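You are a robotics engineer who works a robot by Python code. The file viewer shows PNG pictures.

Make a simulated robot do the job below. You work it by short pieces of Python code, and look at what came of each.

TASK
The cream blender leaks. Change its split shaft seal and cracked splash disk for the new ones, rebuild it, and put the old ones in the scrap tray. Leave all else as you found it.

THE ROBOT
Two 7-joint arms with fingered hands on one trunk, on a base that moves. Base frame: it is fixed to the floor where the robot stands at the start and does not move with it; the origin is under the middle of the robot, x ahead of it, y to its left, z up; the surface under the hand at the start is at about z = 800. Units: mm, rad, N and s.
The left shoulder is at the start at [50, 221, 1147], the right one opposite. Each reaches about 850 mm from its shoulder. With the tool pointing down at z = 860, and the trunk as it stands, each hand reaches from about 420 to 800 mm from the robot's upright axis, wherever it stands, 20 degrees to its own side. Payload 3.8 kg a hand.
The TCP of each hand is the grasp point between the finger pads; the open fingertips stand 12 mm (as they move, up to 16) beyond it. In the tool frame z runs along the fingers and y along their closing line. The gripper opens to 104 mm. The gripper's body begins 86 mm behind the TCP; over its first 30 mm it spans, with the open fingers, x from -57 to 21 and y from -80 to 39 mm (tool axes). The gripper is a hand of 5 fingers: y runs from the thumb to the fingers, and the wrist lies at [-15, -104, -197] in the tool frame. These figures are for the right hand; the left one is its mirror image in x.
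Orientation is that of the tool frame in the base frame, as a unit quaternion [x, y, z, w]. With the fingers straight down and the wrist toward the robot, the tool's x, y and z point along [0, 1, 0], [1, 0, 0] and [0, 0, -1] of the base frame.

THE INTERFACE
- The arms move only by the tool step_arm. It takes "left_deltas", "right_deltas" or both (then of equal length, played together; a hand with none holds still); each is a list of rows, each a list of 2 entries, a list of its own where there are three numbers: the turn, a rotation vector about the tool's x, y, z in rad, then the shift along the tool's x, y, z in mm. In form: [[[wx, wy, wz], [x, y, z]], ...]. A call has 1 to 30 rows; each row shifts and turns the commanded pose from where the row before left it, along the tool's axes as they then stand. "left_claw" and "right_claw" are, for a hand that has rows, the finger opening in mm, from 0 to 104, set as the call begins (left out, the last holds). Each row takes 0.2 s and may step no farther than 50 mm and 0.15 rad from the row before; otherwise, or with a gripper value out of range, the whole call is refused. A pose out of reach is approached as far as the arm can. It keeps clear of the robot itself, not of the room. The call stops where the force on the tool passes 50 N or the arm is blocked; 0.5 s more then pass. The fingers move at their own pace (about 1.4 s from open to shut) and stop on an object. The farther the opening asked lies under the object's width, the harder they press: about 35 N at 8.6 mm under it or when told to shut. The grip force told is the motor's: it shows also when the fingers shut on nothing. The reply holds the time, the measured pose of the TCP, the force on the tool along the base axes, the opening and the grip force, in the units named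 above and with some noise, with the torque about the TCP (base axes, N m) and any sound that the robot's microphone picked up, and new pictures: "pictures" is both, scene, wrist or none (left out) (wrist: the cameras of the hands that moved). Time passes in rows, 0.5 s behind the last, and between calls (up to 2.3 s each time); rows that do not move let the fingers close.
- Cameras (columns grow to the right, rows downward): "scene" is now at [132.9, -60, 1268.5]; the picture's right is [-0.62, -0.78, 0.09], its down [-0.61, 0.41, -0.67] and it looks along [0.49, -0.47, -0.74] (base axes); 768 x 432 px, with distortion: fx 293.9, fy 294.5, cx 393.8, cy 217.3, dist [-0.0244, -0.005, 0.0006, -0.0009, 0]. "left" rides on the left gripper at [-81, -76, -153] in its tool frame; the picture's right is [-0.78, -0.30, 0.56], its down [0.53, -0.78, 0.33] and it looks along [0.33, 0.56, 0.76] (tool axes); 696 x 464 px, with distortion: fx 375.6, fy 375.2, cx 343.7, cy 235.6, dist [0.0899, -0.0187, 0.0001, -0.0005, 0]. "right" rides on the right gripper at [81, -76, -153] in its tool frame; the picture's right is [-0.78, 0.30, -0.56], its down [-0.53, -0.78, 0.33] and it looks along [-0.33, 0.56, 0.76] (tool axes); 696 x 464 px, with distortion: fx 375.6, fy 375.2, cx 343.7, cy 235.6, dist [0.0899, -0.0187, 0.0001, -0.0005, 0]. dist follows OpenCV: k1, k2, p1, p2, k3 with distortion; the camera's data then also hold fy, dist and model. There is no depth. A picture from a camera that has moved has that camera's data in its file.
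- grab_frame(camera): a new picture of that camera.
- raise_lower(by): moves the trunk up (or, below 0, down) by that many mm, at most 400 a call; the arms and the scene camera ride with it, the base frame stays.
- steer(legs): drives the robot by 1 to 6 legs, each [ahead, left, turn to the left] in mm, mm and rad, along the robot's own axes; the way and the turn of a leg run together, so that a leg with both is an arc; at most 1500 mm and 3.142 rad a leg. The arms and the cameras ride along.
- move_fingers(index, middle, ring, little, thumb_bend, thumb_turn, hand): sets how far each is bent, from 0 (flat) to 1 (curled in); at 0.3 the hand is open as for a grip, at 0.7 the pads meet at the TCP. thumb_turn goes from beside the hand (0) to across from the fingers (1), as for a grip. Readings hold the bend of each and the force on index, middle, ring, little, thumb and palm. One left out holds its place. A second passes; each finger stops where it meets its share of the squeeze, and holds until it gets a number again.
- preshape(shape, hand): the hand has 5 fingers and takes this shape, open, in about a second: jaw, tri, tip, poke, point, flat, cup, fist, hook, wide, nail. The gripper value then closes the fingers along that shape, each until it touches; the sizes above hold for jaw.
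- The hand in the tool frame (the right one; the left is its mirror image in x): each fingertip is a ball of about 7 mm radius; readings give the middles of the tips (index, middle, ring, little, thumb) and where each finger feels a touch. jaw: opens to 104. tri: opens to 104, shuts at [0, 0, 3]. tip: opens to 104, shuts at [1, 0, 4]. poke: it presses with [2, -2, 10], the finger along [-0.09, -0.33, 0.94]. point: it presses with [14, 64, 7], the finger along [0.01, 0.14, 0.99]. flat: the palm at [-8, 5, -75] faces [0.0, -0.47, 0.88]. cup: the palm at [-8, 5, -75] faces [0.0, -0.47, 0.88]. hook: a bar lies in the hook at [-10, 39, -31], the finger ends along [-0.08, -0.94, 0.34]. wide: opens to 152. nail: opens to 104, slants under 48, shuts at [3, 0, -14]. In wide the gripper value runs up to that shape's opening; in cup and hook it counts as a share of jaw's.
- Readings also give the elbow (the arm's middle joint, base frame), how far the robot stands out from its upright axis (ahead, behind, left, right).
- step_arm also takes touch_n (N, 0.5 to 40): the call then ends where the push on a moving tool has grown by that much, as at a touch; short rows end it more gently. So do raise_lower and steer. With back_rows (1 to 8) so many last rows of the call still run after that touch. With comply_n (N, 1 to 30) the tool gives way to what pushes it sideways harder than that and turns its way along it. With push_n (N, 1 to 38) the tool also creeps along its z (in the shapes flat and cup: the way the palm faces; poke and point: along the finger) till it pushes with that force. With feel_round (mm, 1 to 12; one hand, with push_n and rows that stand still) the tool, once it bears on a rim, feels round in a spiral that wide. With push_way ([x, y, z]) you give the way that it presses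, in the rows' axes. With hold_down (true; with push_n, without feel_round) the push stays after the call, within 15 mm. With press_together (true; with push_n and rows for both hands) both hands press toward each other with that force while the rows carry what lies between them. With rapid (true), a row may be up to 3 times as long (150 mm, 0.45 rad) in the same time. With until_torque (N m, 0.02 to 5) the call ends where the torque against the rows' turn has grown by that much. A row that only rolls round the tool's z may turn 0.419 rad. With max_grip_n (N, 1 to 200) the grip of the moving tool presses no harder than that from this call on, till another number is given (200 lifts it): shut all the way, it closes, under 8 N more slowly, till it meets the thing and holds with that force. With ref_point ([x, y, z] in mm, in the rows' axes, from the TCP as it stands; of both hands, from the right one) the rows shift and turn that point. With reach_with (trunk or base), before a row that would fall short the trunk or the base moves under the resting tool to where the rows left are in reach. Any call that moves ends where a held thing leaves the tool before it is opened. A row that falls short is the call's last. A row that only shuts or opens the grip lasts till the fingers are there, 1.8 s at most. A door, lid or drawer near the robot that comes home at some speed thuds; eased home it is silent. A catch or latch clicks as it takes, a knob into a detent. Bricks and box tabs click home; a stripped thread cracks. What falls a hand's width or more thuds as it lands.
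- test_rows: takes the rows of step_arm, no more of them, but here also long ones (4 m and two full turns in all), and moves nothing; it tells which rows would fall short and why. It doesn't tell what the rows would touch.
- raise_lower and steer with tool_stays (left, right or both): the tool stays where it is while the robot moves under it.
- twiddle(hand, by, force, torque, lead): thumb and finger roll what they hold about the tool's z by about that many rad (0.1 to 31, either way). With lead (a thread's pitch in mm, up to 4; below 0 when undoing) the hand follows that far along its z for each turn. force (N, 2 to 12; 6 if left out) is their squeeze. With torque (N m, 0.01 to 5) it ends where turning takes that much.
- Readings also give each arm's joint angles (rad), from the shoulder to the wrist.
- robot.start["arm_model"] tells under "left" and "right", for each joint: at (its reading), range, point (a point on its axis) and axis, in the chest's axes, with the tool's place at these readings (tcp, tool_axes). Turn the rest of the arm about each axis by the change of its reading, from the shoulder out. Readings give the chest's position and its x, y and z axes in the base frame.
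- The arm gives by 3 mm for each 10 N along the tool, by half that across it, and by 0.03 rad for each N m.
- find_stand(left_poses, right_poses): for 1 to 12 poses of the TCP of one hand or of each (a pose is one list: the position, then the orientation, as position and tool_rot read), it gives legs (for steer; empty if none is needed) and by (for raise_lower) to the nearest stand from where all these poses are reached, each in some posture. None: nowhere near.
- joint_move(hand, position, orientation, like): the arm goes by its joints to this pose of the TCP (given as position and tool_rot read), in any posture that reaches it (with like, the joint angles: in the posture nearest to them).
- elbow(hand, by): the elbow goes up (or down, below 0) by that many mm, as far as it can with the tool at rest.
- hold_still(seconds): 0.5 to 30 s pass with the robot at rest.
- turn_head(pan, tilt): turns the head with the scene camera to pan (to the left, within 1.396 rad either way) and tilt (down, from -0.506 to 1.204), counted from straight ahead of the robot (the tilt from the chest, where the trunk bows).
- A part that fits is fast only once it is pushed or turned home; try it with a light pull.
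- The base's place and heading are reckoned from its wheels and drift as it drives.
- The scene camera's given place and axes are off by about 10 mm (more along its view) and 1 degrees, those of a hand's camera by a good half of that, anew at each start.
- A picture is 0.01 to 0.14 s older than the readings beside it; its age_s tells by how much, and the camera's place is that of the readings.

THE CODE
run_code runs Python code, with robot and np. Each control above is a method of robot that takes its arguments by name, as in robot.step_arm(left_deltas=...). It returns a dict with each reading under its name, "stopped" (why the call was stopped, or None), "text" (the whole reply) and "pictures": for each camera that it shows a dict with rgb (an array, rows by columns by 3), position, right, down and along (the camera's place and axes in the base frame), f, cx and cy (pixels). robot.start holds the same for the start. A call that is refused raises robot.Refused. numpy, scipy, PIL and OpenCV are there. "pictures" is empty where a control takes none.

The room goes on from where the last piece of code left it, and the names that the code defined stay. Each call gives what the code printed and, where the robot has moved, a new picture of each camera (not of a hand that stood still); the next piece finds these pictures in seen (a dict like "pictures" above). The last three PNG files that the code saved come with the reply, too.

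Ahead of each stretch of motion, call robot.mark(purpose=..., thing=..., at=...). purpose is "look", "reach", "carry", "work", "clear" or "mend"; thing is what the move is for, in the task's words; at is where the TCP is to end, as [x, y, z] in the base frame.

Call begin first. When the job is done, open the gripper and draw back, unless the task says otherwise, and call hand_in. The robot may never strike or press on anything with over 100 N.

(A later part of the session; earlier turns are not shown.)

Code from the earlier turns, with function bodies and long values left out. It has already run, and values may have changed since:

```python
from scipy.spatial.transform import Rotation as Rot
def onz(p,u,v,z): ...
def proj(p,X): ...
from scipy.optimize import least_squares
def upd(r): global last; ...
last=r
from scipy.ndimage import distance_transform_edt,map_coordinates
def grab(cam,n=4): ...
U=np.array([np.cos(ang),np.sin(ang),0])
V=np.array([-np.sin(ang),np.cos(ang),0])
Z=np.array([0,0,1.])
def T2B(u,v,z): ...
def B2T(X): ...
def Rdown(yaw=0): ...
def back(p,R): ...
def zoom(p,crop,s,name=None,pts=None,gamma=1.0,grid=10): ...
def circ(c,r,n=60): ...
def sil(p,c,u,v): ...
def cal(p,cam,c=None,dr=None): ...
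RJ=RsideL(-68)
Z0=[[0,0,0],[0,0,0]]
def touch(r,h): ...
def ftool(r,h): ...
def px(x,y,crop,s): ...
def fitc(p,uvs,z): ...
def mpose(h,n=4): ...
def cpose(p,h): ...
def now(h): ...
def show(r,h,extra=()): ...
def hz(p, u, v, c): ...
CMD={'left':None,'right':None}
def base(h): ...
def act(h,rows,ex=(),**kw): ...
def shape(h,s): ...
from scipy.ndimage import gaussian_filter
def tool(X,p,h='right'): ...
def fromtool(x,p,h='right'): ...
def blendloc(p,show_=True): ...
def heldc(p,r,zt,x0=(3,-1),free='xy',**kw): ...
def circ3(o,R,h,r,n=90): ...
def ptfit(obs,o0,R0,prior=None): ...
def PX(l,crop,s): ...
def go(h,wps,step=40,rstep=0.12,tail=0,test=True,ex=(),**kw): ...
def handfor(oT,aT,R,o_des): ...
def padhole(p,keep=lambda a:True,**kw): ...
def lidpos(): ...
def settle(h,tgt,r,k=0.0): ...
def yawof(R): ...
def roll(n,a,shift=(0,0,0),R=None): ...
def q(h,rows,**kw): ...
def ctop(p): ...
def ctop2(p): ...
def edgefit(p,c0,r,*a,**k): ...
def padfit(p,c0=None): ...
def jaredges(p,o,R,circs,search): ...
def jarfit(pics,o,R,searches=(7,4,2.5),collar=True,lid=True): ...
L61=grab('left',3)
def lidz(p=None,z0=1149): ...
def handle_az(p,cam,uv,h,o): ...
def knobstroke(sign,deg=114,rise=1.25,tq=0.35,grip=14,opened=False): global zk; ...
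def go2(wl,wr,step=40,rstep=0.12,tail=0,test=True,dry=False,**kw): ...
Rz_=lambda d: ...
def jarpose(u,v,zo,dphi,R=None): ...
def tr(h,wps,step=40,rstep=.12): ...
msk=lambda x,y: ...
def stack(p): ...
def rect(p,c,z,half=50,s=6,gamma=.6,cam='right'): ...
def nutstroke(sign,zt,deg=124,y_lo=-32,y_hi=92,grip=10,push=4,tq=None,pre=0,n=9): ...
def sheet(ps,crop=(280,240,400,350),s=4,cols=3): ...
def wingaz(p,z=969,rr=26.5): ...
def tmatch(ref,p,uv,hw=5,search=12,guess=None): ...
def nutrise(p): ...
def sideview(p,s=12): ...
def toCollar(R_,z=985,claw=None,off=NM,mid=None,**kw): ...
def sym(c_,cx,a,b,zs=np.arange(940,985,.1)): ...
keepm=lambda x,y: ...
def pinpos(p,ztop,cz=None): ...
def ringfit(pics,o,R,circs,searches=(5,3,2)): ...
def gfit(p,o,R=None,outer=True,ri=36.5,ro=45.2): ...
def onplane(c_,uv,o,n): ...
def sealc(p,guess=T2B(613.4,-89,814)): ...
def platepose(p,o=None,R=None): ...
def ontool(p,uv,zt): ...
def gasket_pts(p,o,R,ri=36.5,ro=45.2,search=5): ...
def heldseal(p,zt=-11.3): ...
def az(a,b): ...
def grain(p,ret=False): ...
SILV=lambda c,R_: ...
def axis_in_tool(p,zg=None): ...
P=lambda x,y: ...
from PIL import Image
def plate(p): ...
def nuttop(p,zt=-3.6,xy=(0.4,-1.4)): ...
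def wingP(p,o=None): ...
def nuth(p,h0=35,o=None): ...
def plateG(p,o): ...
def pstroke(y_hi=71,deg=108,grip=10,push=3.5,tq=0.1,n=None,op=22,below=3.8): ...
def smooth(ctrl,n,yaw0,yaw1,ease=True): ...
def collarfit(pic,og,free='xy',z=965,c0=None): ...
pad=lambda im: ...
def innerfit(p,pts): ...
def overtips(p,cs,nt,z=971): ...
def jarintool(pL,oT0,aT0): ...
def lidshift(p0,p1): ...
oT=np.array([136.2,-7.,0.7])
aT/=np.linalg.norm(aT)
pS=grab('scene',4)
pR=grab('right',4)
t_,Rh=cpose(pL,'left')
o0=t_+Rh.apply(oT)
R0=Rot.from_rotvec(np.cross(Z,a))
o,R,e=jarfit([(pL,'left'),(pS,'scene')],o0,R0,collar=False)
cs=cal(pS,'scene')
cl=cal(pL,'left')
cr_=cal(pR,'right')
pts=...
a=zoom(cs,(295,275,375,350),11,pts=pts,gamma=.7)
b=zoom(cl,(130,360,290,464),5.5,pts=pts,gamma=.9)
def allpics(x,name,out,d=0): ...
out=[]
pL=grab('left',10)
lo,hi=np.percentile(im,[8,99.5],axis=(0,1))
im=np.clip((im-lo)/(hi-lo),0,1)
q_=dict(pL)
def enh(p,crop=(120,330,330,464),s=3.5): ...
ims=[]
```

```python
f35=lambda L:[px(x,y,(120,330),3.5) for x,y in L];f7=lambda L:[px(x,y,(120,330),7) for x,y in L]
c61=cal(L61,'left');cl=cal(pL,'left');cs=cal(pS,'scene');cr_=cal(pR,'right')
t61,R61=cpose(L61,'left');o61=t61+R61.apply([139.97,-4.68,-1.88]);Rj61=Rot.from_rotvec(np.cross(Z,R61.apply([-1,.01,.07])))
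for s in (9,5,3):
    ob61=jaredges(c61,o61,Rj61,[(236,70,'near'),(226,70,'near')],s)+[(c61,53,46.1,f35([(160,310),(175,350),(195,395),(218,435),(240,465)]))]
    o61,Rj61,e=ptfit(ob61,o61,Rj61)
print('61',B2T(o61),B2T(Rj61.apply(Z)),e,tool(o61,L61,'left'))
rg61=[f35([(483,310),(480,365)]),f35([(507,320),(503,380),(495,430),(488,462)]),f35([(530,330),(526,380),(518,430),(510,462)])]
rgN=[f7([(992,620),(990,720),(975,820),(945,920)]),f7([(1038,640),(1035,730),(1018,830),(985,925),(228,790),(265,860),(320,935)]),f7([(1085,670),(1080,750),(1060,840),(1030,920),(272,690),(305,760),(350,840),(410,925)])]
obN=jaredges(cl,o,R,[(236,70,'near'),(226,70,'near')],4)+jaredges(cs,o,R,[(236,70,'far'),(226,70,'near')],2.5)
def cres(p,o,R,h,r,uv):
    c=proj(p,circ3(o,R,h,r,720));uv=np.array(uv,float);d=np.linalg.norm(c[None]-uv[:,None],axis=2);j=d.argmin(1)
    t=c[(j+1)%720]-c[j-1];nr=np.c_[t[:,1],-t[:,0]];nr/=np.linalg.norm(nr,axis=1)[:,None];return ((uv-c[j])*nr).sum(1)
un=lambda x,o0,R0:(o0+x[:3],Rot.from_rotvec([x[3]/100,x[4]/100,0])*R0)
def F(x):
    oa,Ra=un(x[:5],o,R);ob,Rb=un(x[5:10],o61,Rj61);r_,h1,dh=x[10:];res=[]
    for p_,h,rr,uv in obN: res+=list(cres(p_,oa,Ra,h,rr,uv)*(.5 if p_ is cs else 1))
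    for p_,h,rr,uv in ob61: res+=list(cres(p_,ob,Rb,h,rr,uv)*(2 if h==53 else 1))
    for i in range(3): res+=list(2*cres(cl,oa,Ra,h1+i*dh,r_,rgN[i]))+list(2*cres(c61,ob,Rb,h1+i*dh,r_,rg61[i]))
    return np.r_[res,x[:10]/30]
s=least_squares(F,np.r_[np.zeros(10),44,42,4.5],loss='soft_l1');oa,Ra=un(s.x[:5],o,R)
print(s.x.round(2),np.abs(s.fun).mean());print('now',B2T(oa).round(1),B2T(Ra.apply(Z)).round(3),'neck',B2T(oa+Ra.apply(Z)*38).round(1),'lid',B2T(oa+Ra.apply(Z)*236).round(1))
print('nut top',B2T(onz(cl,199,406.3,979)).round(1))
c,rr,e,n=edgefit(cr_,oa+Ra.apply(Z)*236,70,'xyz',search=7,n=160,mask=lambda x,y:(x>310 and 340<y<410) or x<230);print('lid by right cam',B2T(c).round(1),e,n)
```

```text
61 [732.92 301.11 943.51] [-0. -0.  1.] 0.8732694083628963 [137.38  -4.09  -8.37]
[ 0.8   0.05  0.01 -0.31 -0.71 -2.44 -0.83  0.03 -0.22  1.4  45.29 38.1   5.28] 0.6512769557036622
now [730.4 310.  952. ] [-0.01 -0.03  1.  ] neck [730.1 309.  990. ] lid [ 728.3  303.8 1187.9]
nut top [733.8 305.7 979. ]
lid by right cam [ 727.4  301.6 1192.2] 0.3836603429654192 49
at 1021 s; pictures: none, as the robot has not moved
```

```python
Rh=cpose(pL,'left')[1];oT=tool(oa,pL,'left');aT=Rh.inv().apply(Ra.apply(Z));print(oT.round(1),aT.round(3))
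CAX=T2B(734.5,306.1,0)
pc,Rc0=base('left');print('cmd-meas',B2T(pc-cpose(pL,'left')[0]).round(1),np.degrees((Rc0*Rh.inv()).as_rotvec()).round(2))
w1=handfor(oT,aT,Rh,CAX+Z*942);w2=handfor(oT,aT,Rh,CAX+Z*931)
# apply as a change from the measured pose
dR=w2[1]*Rh.inv();tm=cpose(pL,'left')[0]
r=go('left',[(pc+(w1[0]-tm),dR*Rc0),(pc+(w2[0]-tm),dR*Rc0)],step=5,tail=2,ex=['finger forces'])
pL2=grab('left',10);pS2=grab('scene',8);print(lidshift(pL,pL2))
t_,Rh2=cpose(pL2,'left');print('pred origin',B2T(t_+Rh2.apply(oT)).round(1),B2T(Rh2.apply(aT)).round(3),'neck',B2T(t_+Rh2.apply(oT+38*aT)).round(1))
cl2=cal(pL2,'left');cs2=cal(pS2,'scene');o2=t_+Rh2.apply(oT);R2=Rot.from_rotvec(np.cross(Z,Rh2.apply(aT)))
pts=np.vstack([circ3(o2,R2,38,45.3),circ(CAX+Z*965,52),circ(CAX+Z*965,46.1)])
a=zoom(cs2,(295,275,375,350),10,pts=pts,gamma=.7);b=zoom(enh(cl2),(130,360,290,464),6,pts=pts)
H=max(a.shape[0],b.shape[0]);Image.fromarray(np.hstack([pad(a),pad(b)])).save('a.png')
```

```text
[137.1  -5.7  -4.8] [-0.99 -0.01  0.13]
cmd-meas [ 2.8 -0.2 -1.4] [ 0.31  0.08 -0.13]
t 1022.6 stopped: None | T [ 734.8  320.7 1068. ] F [-0.3 -0.3 -5. ] M [0.13 0.02 0.  ] w 106.4 g 30.0 finger forces=[24.2, 13.9, 7.0, 0.0, 46.6, 0.1]
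   > stops so far: 1
[(0.17, 0.14), (0.13, 0.3), (0.06, 0.02)]
pred origin [734.1 306.2 931.4] [-0. -0.  1.] neck [733.9 306.2 969.4]
at 1023 s; pictures: scene, left, a.png
```

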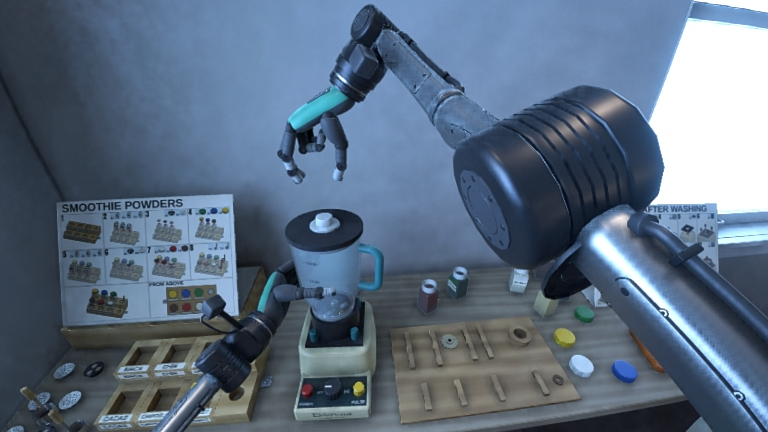

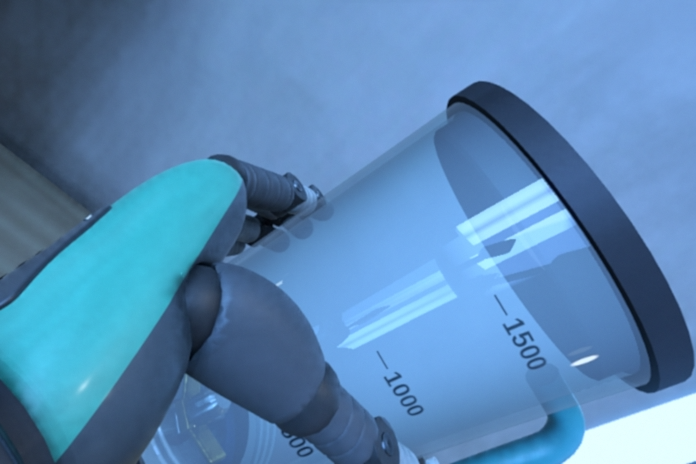

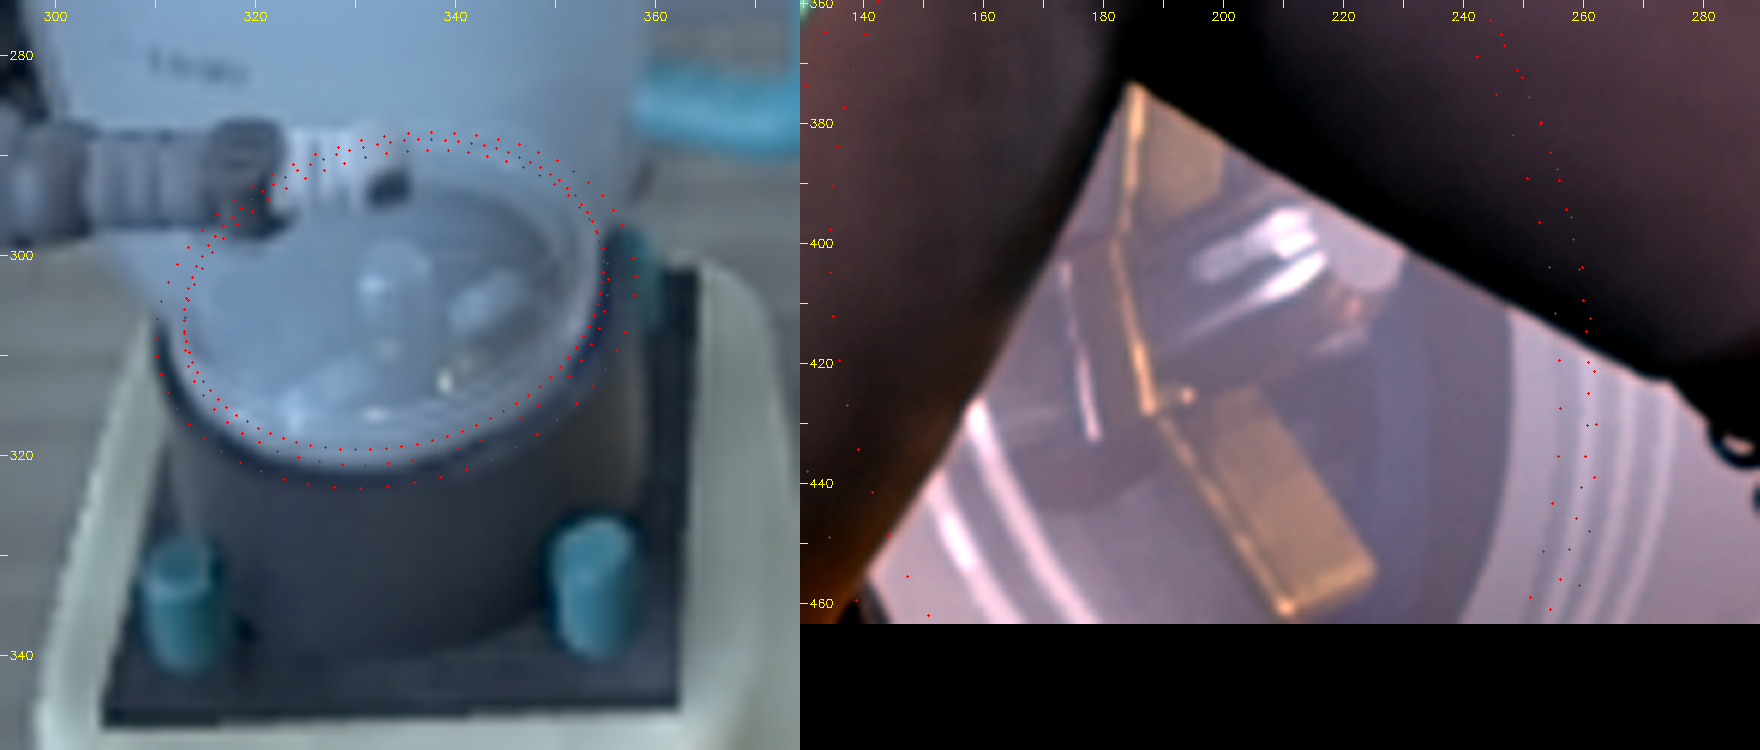

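```python
pc,Rc0=base('left')
r=go('left',[(pc+T2B(0.3,-0.3,-3),Rc0),(pc+T2B(0.3,-0.3,-21),Rc0)],step=2,touch_n=4,ex=['finger forces'])
pL3=grab('left',8);pS3=grab('scene',6);print(lidshift(pL2,pL3))
t_,Rh3=cpose(pL3,'left');print('pred origin',B2T(t_+Rh3.apply(oT)).round(1),B2T(Rh3.apply(aT)).round(3))
a=zoom(cal(pS3,'scene'),(295,275,375,350),10,gamma=.7);b=zoom(enh(cal(pL3,'left')),(130,360,290,464),6)
H=max(a.shape[0],b.shape[0]);Image.fromarray(np.hstack([pad(a),pad(b)])).save('a.png')
```

```text
t 1025.0 stopped: stopped in row 9 (left hand): the force on the tool changed by as much as was asked; the commanded pose now lies on the row's line, as far along as the tool got | T [ 735.7  320.2 1056.5] F [-0.4  0.5 -2.1] M [ 0.16 -0.32 -0.01] w 106.3 g 30.0 finger forces=[24.2, 13.9, 7.1, 0.0, 45.9, 0.0]
   > stops so far: 1
[(-1.78, -2.44), (2.03, -2.24), (-0.63, -1.25)]
pred origin [736.  306.5 919.9] [-0.01 -0.01  1.  ]
at 1025 s; pictures: scene, left, a.png
```

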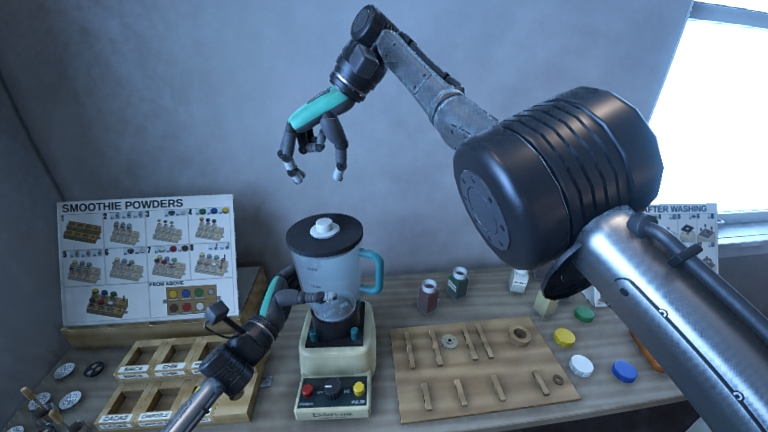

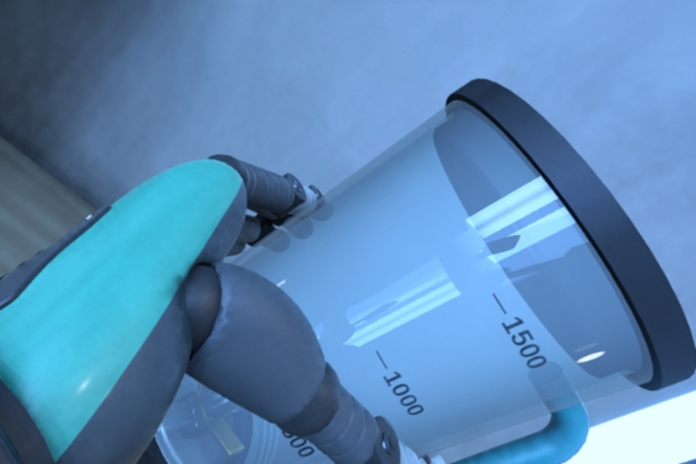

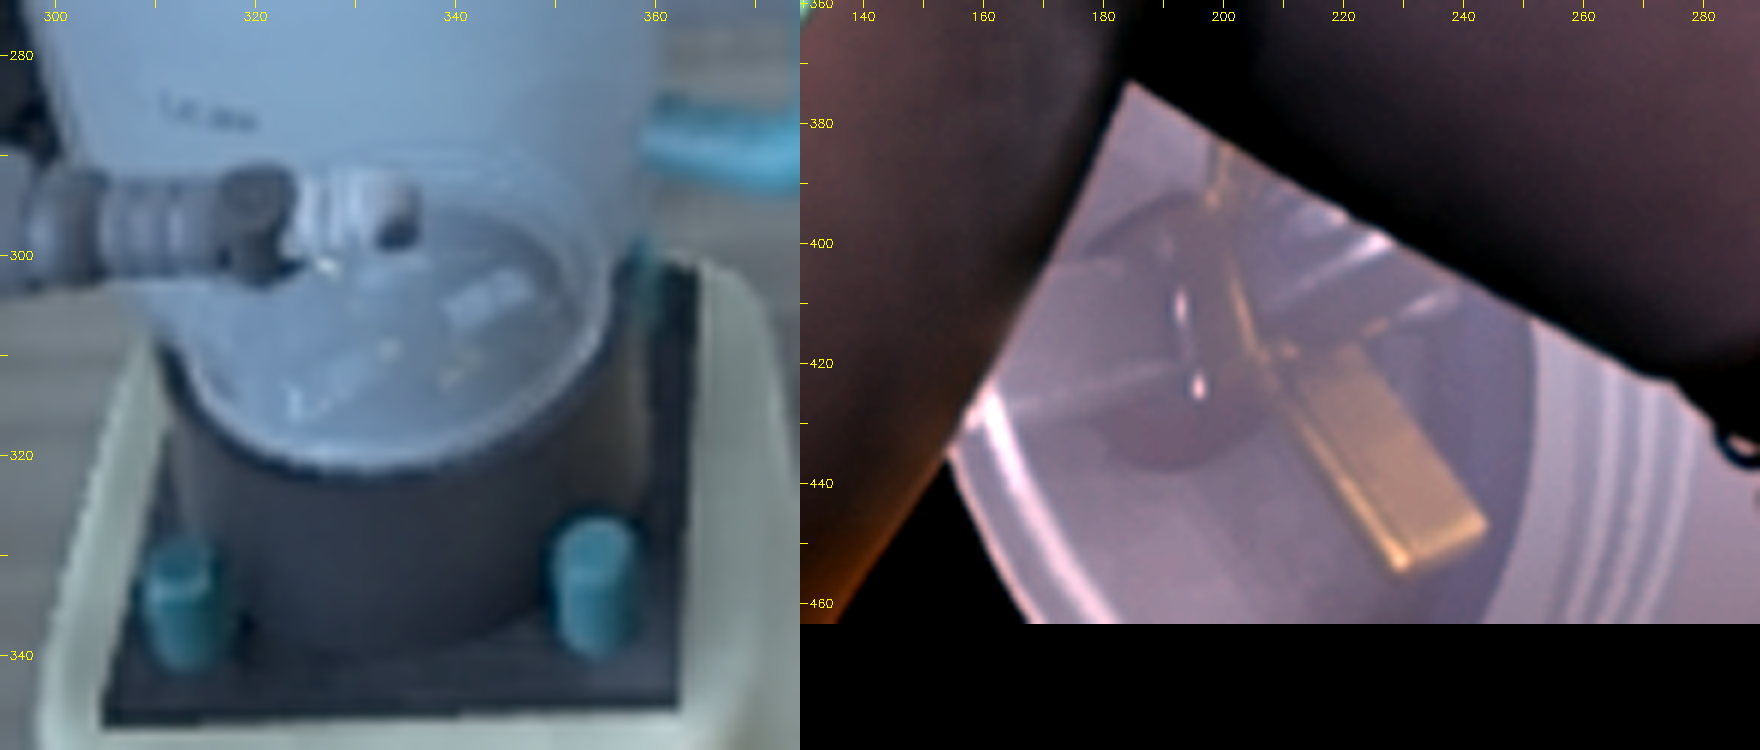

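```python
pR3=grab('right',4)
def jarpose3(pL,pS,o,R,rings=None):
    cl=cal(pL,'left');cs=cal(pS,'scene')
    for s in (6,3):
        ob=jaredges(cl,o,R,[(236,70,'near'),(226,70,'near')],s)+jaredges(cs,o,R,[(236,70,'far'),(226,70,'near')],s*.6)
        if rings: ob+=[(cl,h,45.3,uv*3) for h,uv in rings]
        o,R,e=ptfit(ob,o,R)
    return o,R,e
f6=lambda L:[px(x-800,y,(130,360),6) for x,y in L]
rings=[(38.1,f6([(1612,380),(1607,470),(1592,550),(1572,615)])),(43.4,f6([(1650,395),(1643,480),(1625,560),(1606,615)])),(48.7,f6([(1688,420),(1680,490),(1662,560),(1640,615),(990,410),(1022,490),(1065,560),(1105,612)]))]
o3,R3,e=jarpose3(pL3,pS3,t_+Rh3.apply(oT),Rot.from_rotvec(np.cross(Z,Rh3.apply(aT))),rings)
print(B2T(o3).round(1),B2T(R3.apply(Z)).round(3),e,'neck',B2T(o3+38*R3.apply(Z)).round(1),'lid',B2T(o3+236*R3.apply(Z)).round(1))
c,rr,e,n=edgefit(cal(pR3,'right'),o3+R3.apply(Z)*236,70,'xyz',search=7,n=160,mask=lambda x,y:(x>310 and 340<y<410) or x<220);print('lid by right cam',B2T(c).round(1),e,n)
r=upd(robot.hold_still(seconds=.5));show(r,'left')
```

```text
[735.9 304.3 920.5] [-0.01  0.01  1.  ] 0.5299590039954181 neck [735.6 304.6 958.5] lid [ 733.7  306.3 1156.5]
lid by right cam [ 735.1  304.8 1157.8] 0.17225796073653227 73
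t 1025.5 stopped: None | T [ 735.5  320.  1056.5] F [-0.2 -0.7 -2.3] M [ 0.11 -0.31  0.03] w 106.3 g 30.4 
   > stops so far: 1
at 1025 s; pictures: scene
```

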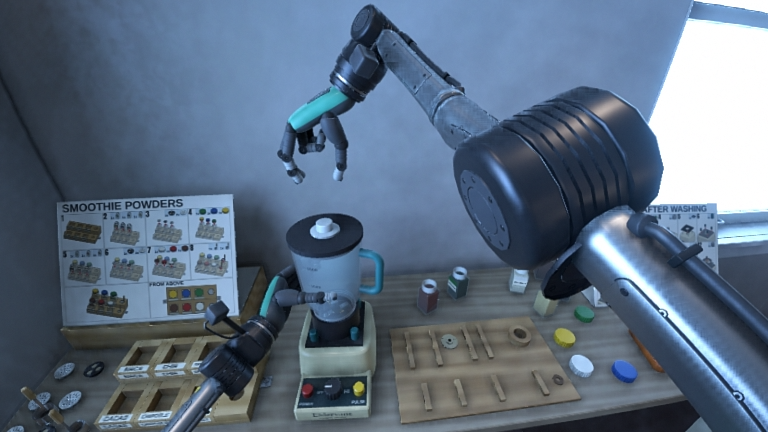

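```python
JC=T2B(735.2,305.0,0)
CMD['left']=None;pl0,Rl0=now('left')
def aboutJ(p,R,d,dz=0): 
    Q=Rz_(d);return JC+Q.apply(p-JC)+Z*dz,Q*R
for dd in (-20,-30,-40,-50):
    W=[aboutJ(pl0,Rl0,dd*k/5,-2.5) for k in range(1,6)];print(dd,B2T(W[-1][0]).round(1),end=' ');tr('left',W)
cs=cal(grab('scene',2),'scene')
for z in (860,880,900): print(z,B2T(onz(cs,238,318,z)).round(),B2T(onz(cs,233,196,z+210)).round())
print(B2T(last['left_elbow']),last['left_joint angles'])
```

```text
-20 [ 740.6  319.  1054. ] 5 every row is in reach
-30 [ 742.9  317.9 1054. ] 5 every row is in reach
-40 [ 745.   316.3 1054. ] 10 every row is in reach
-50 [ 746.9  314.4 1054. ] 10 left hand would fall short: row 10 (row 10: the arm is stretched; short by 2.0 mm and 0.087 rad; the last pose is in reach with the trunk moved by -150.0 mm; with reach_with the robot looks for a place from which the rows are in reach)
860 [817. 564. 860.] [1104.  619. 1070.]
880 [798. 553. 880.] [1060.  599. 1090.]
900 [779. 542. 900.] [1015.  579. 1110.]
[ 260.78  582.67 1035.6 ] [0.318, 0.405, -0.49, 1.515, -0.422, 0.134, 2.562]
at 1025 s; pictures: scene
```

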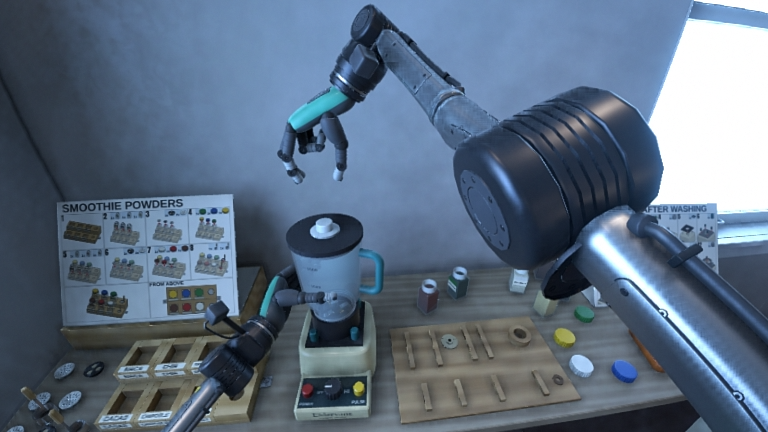

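```python
W=[aboutJ(pl0,Rl0,-35*k/9,-1.0-1.4*k/9) for k in range(0,10)]
robot.mark(purpose='work',thing='jar',at=list(map(float,W[-1][0])))
r=go('left',W,until_torque=0.45,ex=['finger forces'])
print(r['left_torque'])
pL4=grab('left',8);pS4=grab('scene',6);pR4=grab('right',4);print(lidshift(pL3,pL4))
t_,Rh4=cpose(pL4,'left')
o4,R4,e=jarpose3(pL4,pS4,t_+Rh4.apply(tool(o3,pL3,'left')),R3)
print(B2T(o4).round(1),B2T(R4.apply(Z)).round(3),e,'lid',B2T(o4+236*R4.apply(Z)).round(1))
c,rr,e,n=edgefit(cal(pR4,'right'),o4+R4.apply(Z)*236,70,'xyz',search=7,n=160,mask=lambda x,y:(x>310 and 340<y<410) or x<220);print('lid by right cam',B2T(c).round(1),e,n)
a=zoom(cal(pS4,'scene'),(275,200,395,350),5,gamma=.7);b=zoom(enh(cal(pL4,'left')),(130,360,290,464),6)
H=max(a.shape[0],b.shape[0]);Image.fromarray(np.hstack([pad(a),pad(b)])).save('a.png')
```

```text
t 1027.8 stopped: None | T [ 743.3  318.9 1054.6] F [-0.   1.5  3.2] M [-0.02 -0.33  0.1 ] w 106.5 g 30.0 finger forces=[23.7, 13.1, 6.4, 0.1, 45.1, 0.0]
   > stops so far: 1
[-0.16, -0.29, 0.1]
[(2.93, 0.18), (2.87, -1.62), (4.56, -1.66)]
[736.  306.2 918.8] [-0. -0.  1.] 0.5177799224497692 lid [ 735.6  306.1 1154.8]
lid by right cam [ 733.7  304.  1157.5] 0.22680588102079124 67
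at 1028 s; pictures: scene, left, a.png
```

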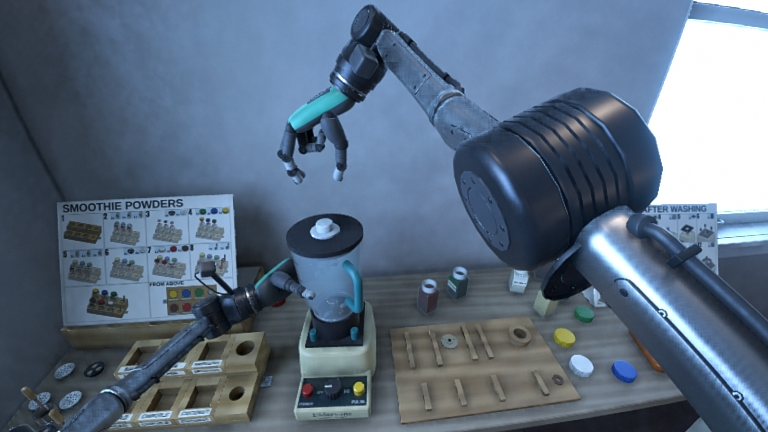

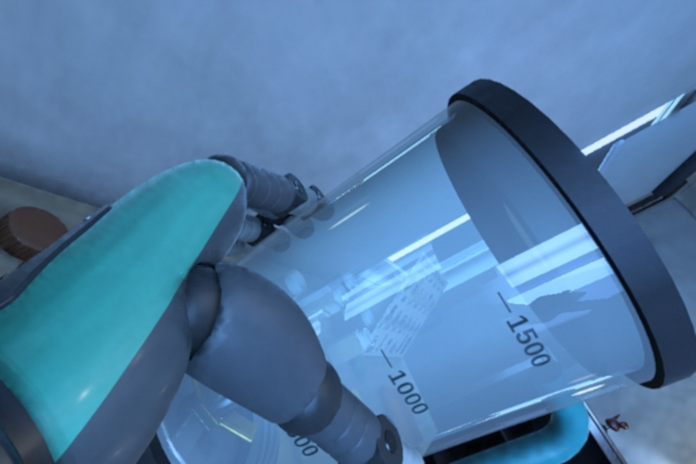

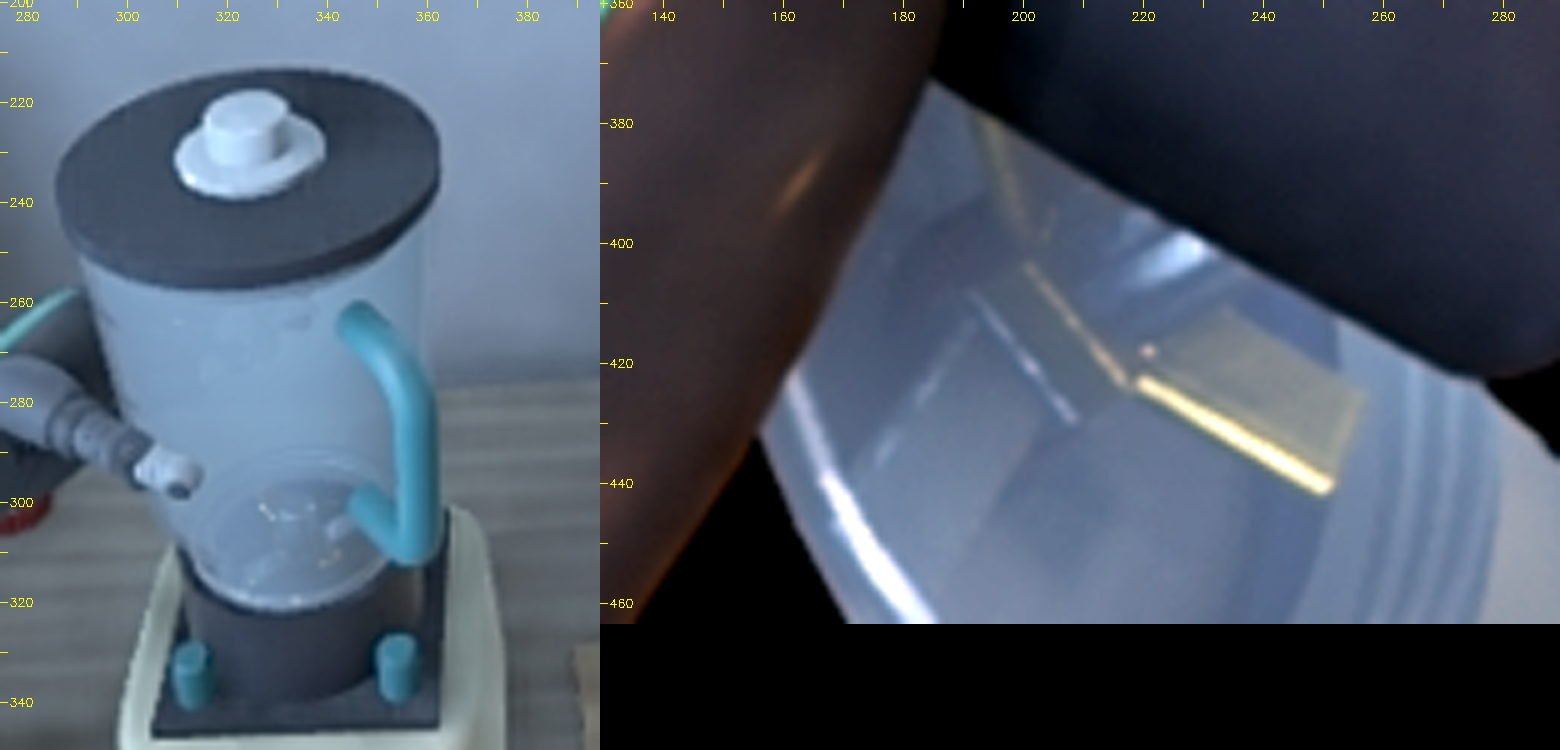

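```python
CMD['left']=None;CMD['right']=None
pl1,Rl1=now('left');zt_=Rl1.apply(Z)*[1,1,0]
STB=T2B(676.5,443,1053.5)
from scipy.spatial.transform import Slerp
sl=Slerp([0,1],Rot.concatenate([Rl1,RJ]))
wl=[(pl1,Rl1)]*3+[(pl1-zt_*8,Rl1),(pl1-zt_*45+T2B(-8,0,0),sl(.2)),(T2B(715,412,1054),sl(.6)),(STB,RJ)]
KAX=T2B(734.3,304.6,0);zk=1174.;zl=1155.
RK=Rdown(86)
wr=[(KAX+Z*1215,RK),(KAX+Z*1195,RK),(KAX+Z*zk,RK)]
robot.mark(purpose='reach',thing='jar (by its lid knob)',at=list(map(float,KAX+Z*zk)))
r=go2(wl,wr,step=(22,10),rstep=.09,tail=1,left_claw=152,right_claw=48)
print(r['right_finger forces'],r['left_finger forces'])
pR5=grab('right',4);pL5=grab('left',4);print(lidz(pL5,1155))
c,rr,e,n=edgefit(cal(pR5,'right'),KAX+Z*1157,70,'xyz',search=7,n=160,mask=lambda x,y:(x>325 and 280<y) or x>380 or x<220);print('lid by right cam',B2T(c).round(1),tool(c,pR5).round(1),e,n)
```

```text
rows 12 11
t 1031.9 stopped: None | T [ 678.3  442.6 1052.9] F [-0.3  0.7 -0.5] M [-0.01  0.02  0.  ] w 151.8 g 0.0 
   > stops so far: 1
t 1031.9 stopped: None | T [ 734.1  306.6 1176.1] F [-0.3  0.1  0.8] M [-0.03  0.04  0.03] w 47.5 g 0.0 
   > stops so far: 1
[0.0, 0.1, 0.0, 0.0, 0.0, 0.1] [0.1, 0.1, 0.1, 0.0, 0.1, 0.1]
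(56, np.float64(1155.24), np.float64(1155.08))
lid by right cam [ 733.1  305.2 1157.4] [ 1.  -1.4 18.7] 0.2850482821034216 45
at 1032 s; pictures: scene, right, left
```

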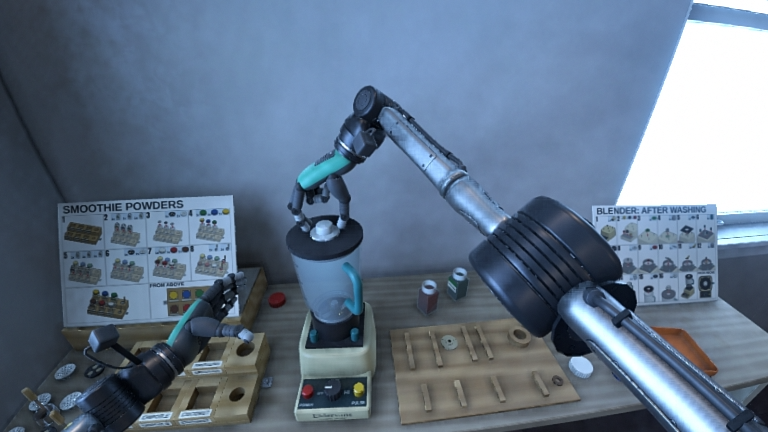

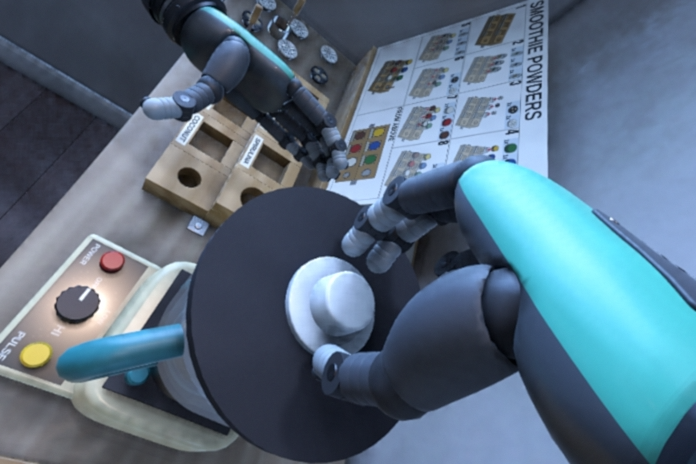

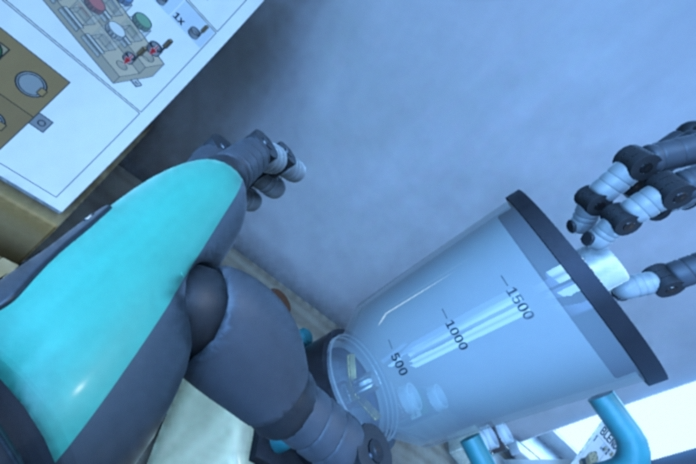

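```python
robot.mark(purpose='work',thing='jar',at=list(map(float,KAX+Z*1168)))
def handleaz(p=None,zl_=1150):
    p=grab('scene',2) if p is None else p;cs=cal(p,'scene');im=p['rgb'].astype(float)
    teal=gaussian_filter((im[...,1]+im[...,2])/2-im[...,0],0.7);a=np.arange(0,360,2.);sc=[]
    for t in np.radians(a):
        X=np.array([JC+(np.cos(t)*U+np.sin(t)*V)*r_+Z*(zl_-h) for r_,h in ((80,32),(92,34),(103,48),(104,70),(104,95),(98,120),(85,130))]);uv=proj(cs,X)
        sc.append(np.minimum(map_coordinates(teal,[uv[:,1],uv[:,0]],order=1),90).mean())
    sc=gaussian_filter(np.array(sc),1.2,mode='wrap');return a[sc.argmax()],round(sc.max())
print('handle',handleaz(None,1155))
KS=[]
def kstroke(deg=114,rise=1.25,tq=0.3,grip=14,y_start=86,first=False,push=0.):
    global zk,zl
    if not first:
        r=q('right',[[[0,0,0],[0,0,-0.5]],Z0],claw=48)
        p,R=now('right');a=np.radians(yawof(R)-y_start);m=max(2,int(np.ceil(abs(a)/.36)))
        r=q('right',roll(m,a/m,(KAX+Z*zk-p)*[.5,.5,1],R),claw=48)
        if r['stopped']: print('return',r['stopped']);return None
    pl_=grab('left',3);h=lidz(pl_,zl);ha=handleaz(None,zl);p1,R1=now('right');n=max(2,int(np.ceil(deg/15)));KS.append(pl_)
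    d0=list(map(float,R1.inv().apply((KAX+Z*zk-p1)*[.6,.6,.8])))
    r=q('right',[[[0,0,0],d0],Z0]+[[[0,0,np.radians(deg)/n],[0,0,rise/n]]]*n,claw=10,max_grip_n=grip,until_torque=tq,ref_point=[0,0.5,0])
    p2,R2=now('right');t=abs(yawof(R2)-yawof(R1));h2=lidz(z0=zl-1)
    print('t',r['time_s'],'lid before',[float(x) for x in h],'handle',ha,B2T(p1).round(1),B2T(p2).round(1),'turned',round(t),'F',B2T(r['right_wrist_force']).round(1),'Mz',r['right_torque'][2],'w',r['right_gripper_width'],'after',[float(x) for x in h2],r['stopped'],[l for l in r['text'].split('\n') if 'sound' in l or 'click' in l])
    zl=(h2[1]+h2[2])/2;zk=zl+19
    return r
r=kstroke(first=True)
if not r['stopped']: r=kstroke()
print(handleaz(None,zl))
```

```text
handle (np.float64(210.0), 83)
t 1034.4 lid before [57.0, 1155.24, 1155.08] handle (np.float64(210.0), 83) [ 734.1  306.6 1176.1] [ 733.   306.  1173.8] turned 114 F [-1.6  0.5  1.6] Mz 0.1 w 23.4 after [52.0, 1154.56, 1154.5] None []
t 1041.0 lid before [51.0, 1154.71, 1154.64] handle (np.float64(176.0), 55) [ 734.4  304.5 1175.6] [ 733.6  305.1 1171.9] turned 114 F [-0.8 -1.4  0.9] Mz 0.08 w 22.1 after [55.0, 1153.48, 1153.44] None []
(np.float64(176.0), 55)
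at 1041 s; pictures: scene, right
```

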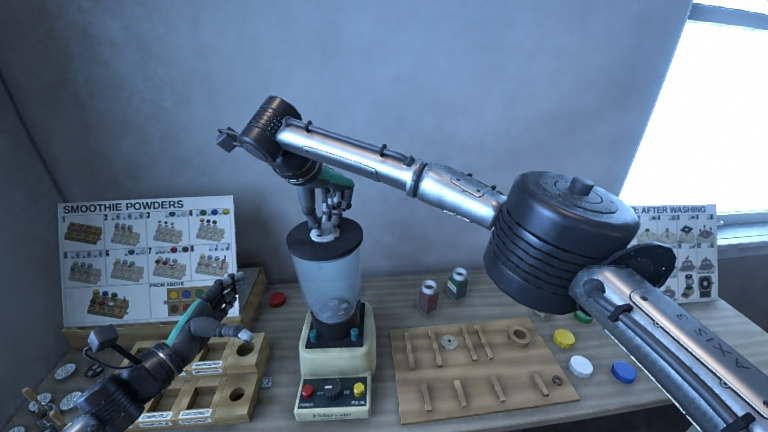

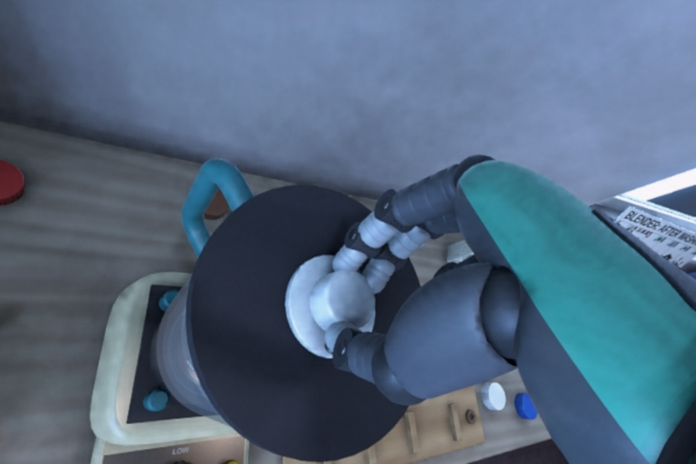

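```python
for i in range(3):
    r=kstroke()
    if r is None or r['stopped']: break
print(handleaz(None,zl))
```

```text
t 1047.9 lid before [48.0, 1152.53, 1152.55] handle (np.float64(176.0), 55) [ 733.4  304.9 1172.7] [ 734.2  304.1 1170.5] turned 114 F [1.6 1.1 0.9] Mz 0.08 w 20.8 after [62.0, 1151.13, 1151.08] None []
t 1055.0 lid before [62.0, 1149.78, 1149.7] handle (np.float64(178.0), 55) [ 734.7  304.2 1169.5] [ 733.7  305.3 1170.5] turned 114 F [-1.  -1.8  2.9] Mz 0.07 w 19.7 after [45.0, 1148.5, 1148.57] None []
t 1061.3 lid before [62.0, 1148.46, 1148.39] handle (np.float64(180.0), 77) [ 733.6  306.4 1167.6] [ 733.6  305.2 1166.6] turned 114 F [-0.5  1.5  0.6] Mz 0.09 w 18.5 after [64.0, 1147.52, 1147.47] None []
(np.float64(176.0), 55)
at 1061 s; pictures: scene, right
```

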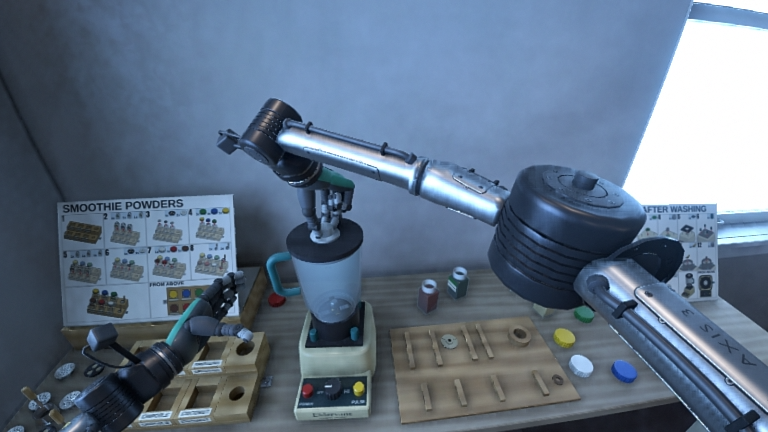

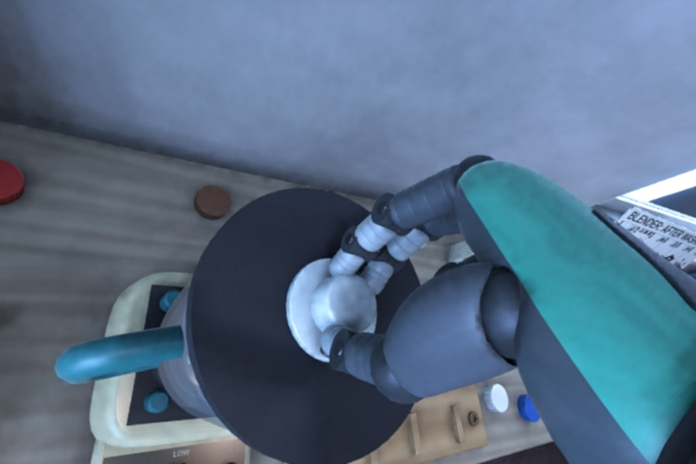

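```python
r=kstroke(tq=0.3)
pL6=grab('left',4)
ps=KS[0:1]+KS[2:]+[pL6]
ims=[zoom(enh(p_,(290,310,430,450)),(290,310,430,450),3.4) for p_ in ps]
while len(ims)%3: ims.append(0*ims[0])
Image.fromarray(np.vstack([np.hstack(ims[i:i+3]) for i in range(0,len(ims),3)])).save('a.png')
```

```text
t 1067.7 lid before [65.0, 1147.48, 1147.38] handle (np.float64(98.0), 55) [ 732.9  303.7 1167.2] [ 734.9  304.9 1166.1] turned 108 F [-1.8 -0.8  1.3] Mz 0.23 w 18.2 after [43.0, 1147.98, 1148.01] stopped in row 10 (right hand): the torque grew by the amount asked; the commanded pose is now the measured one []
at 1068 s; pictures: scene, right, a.png
```

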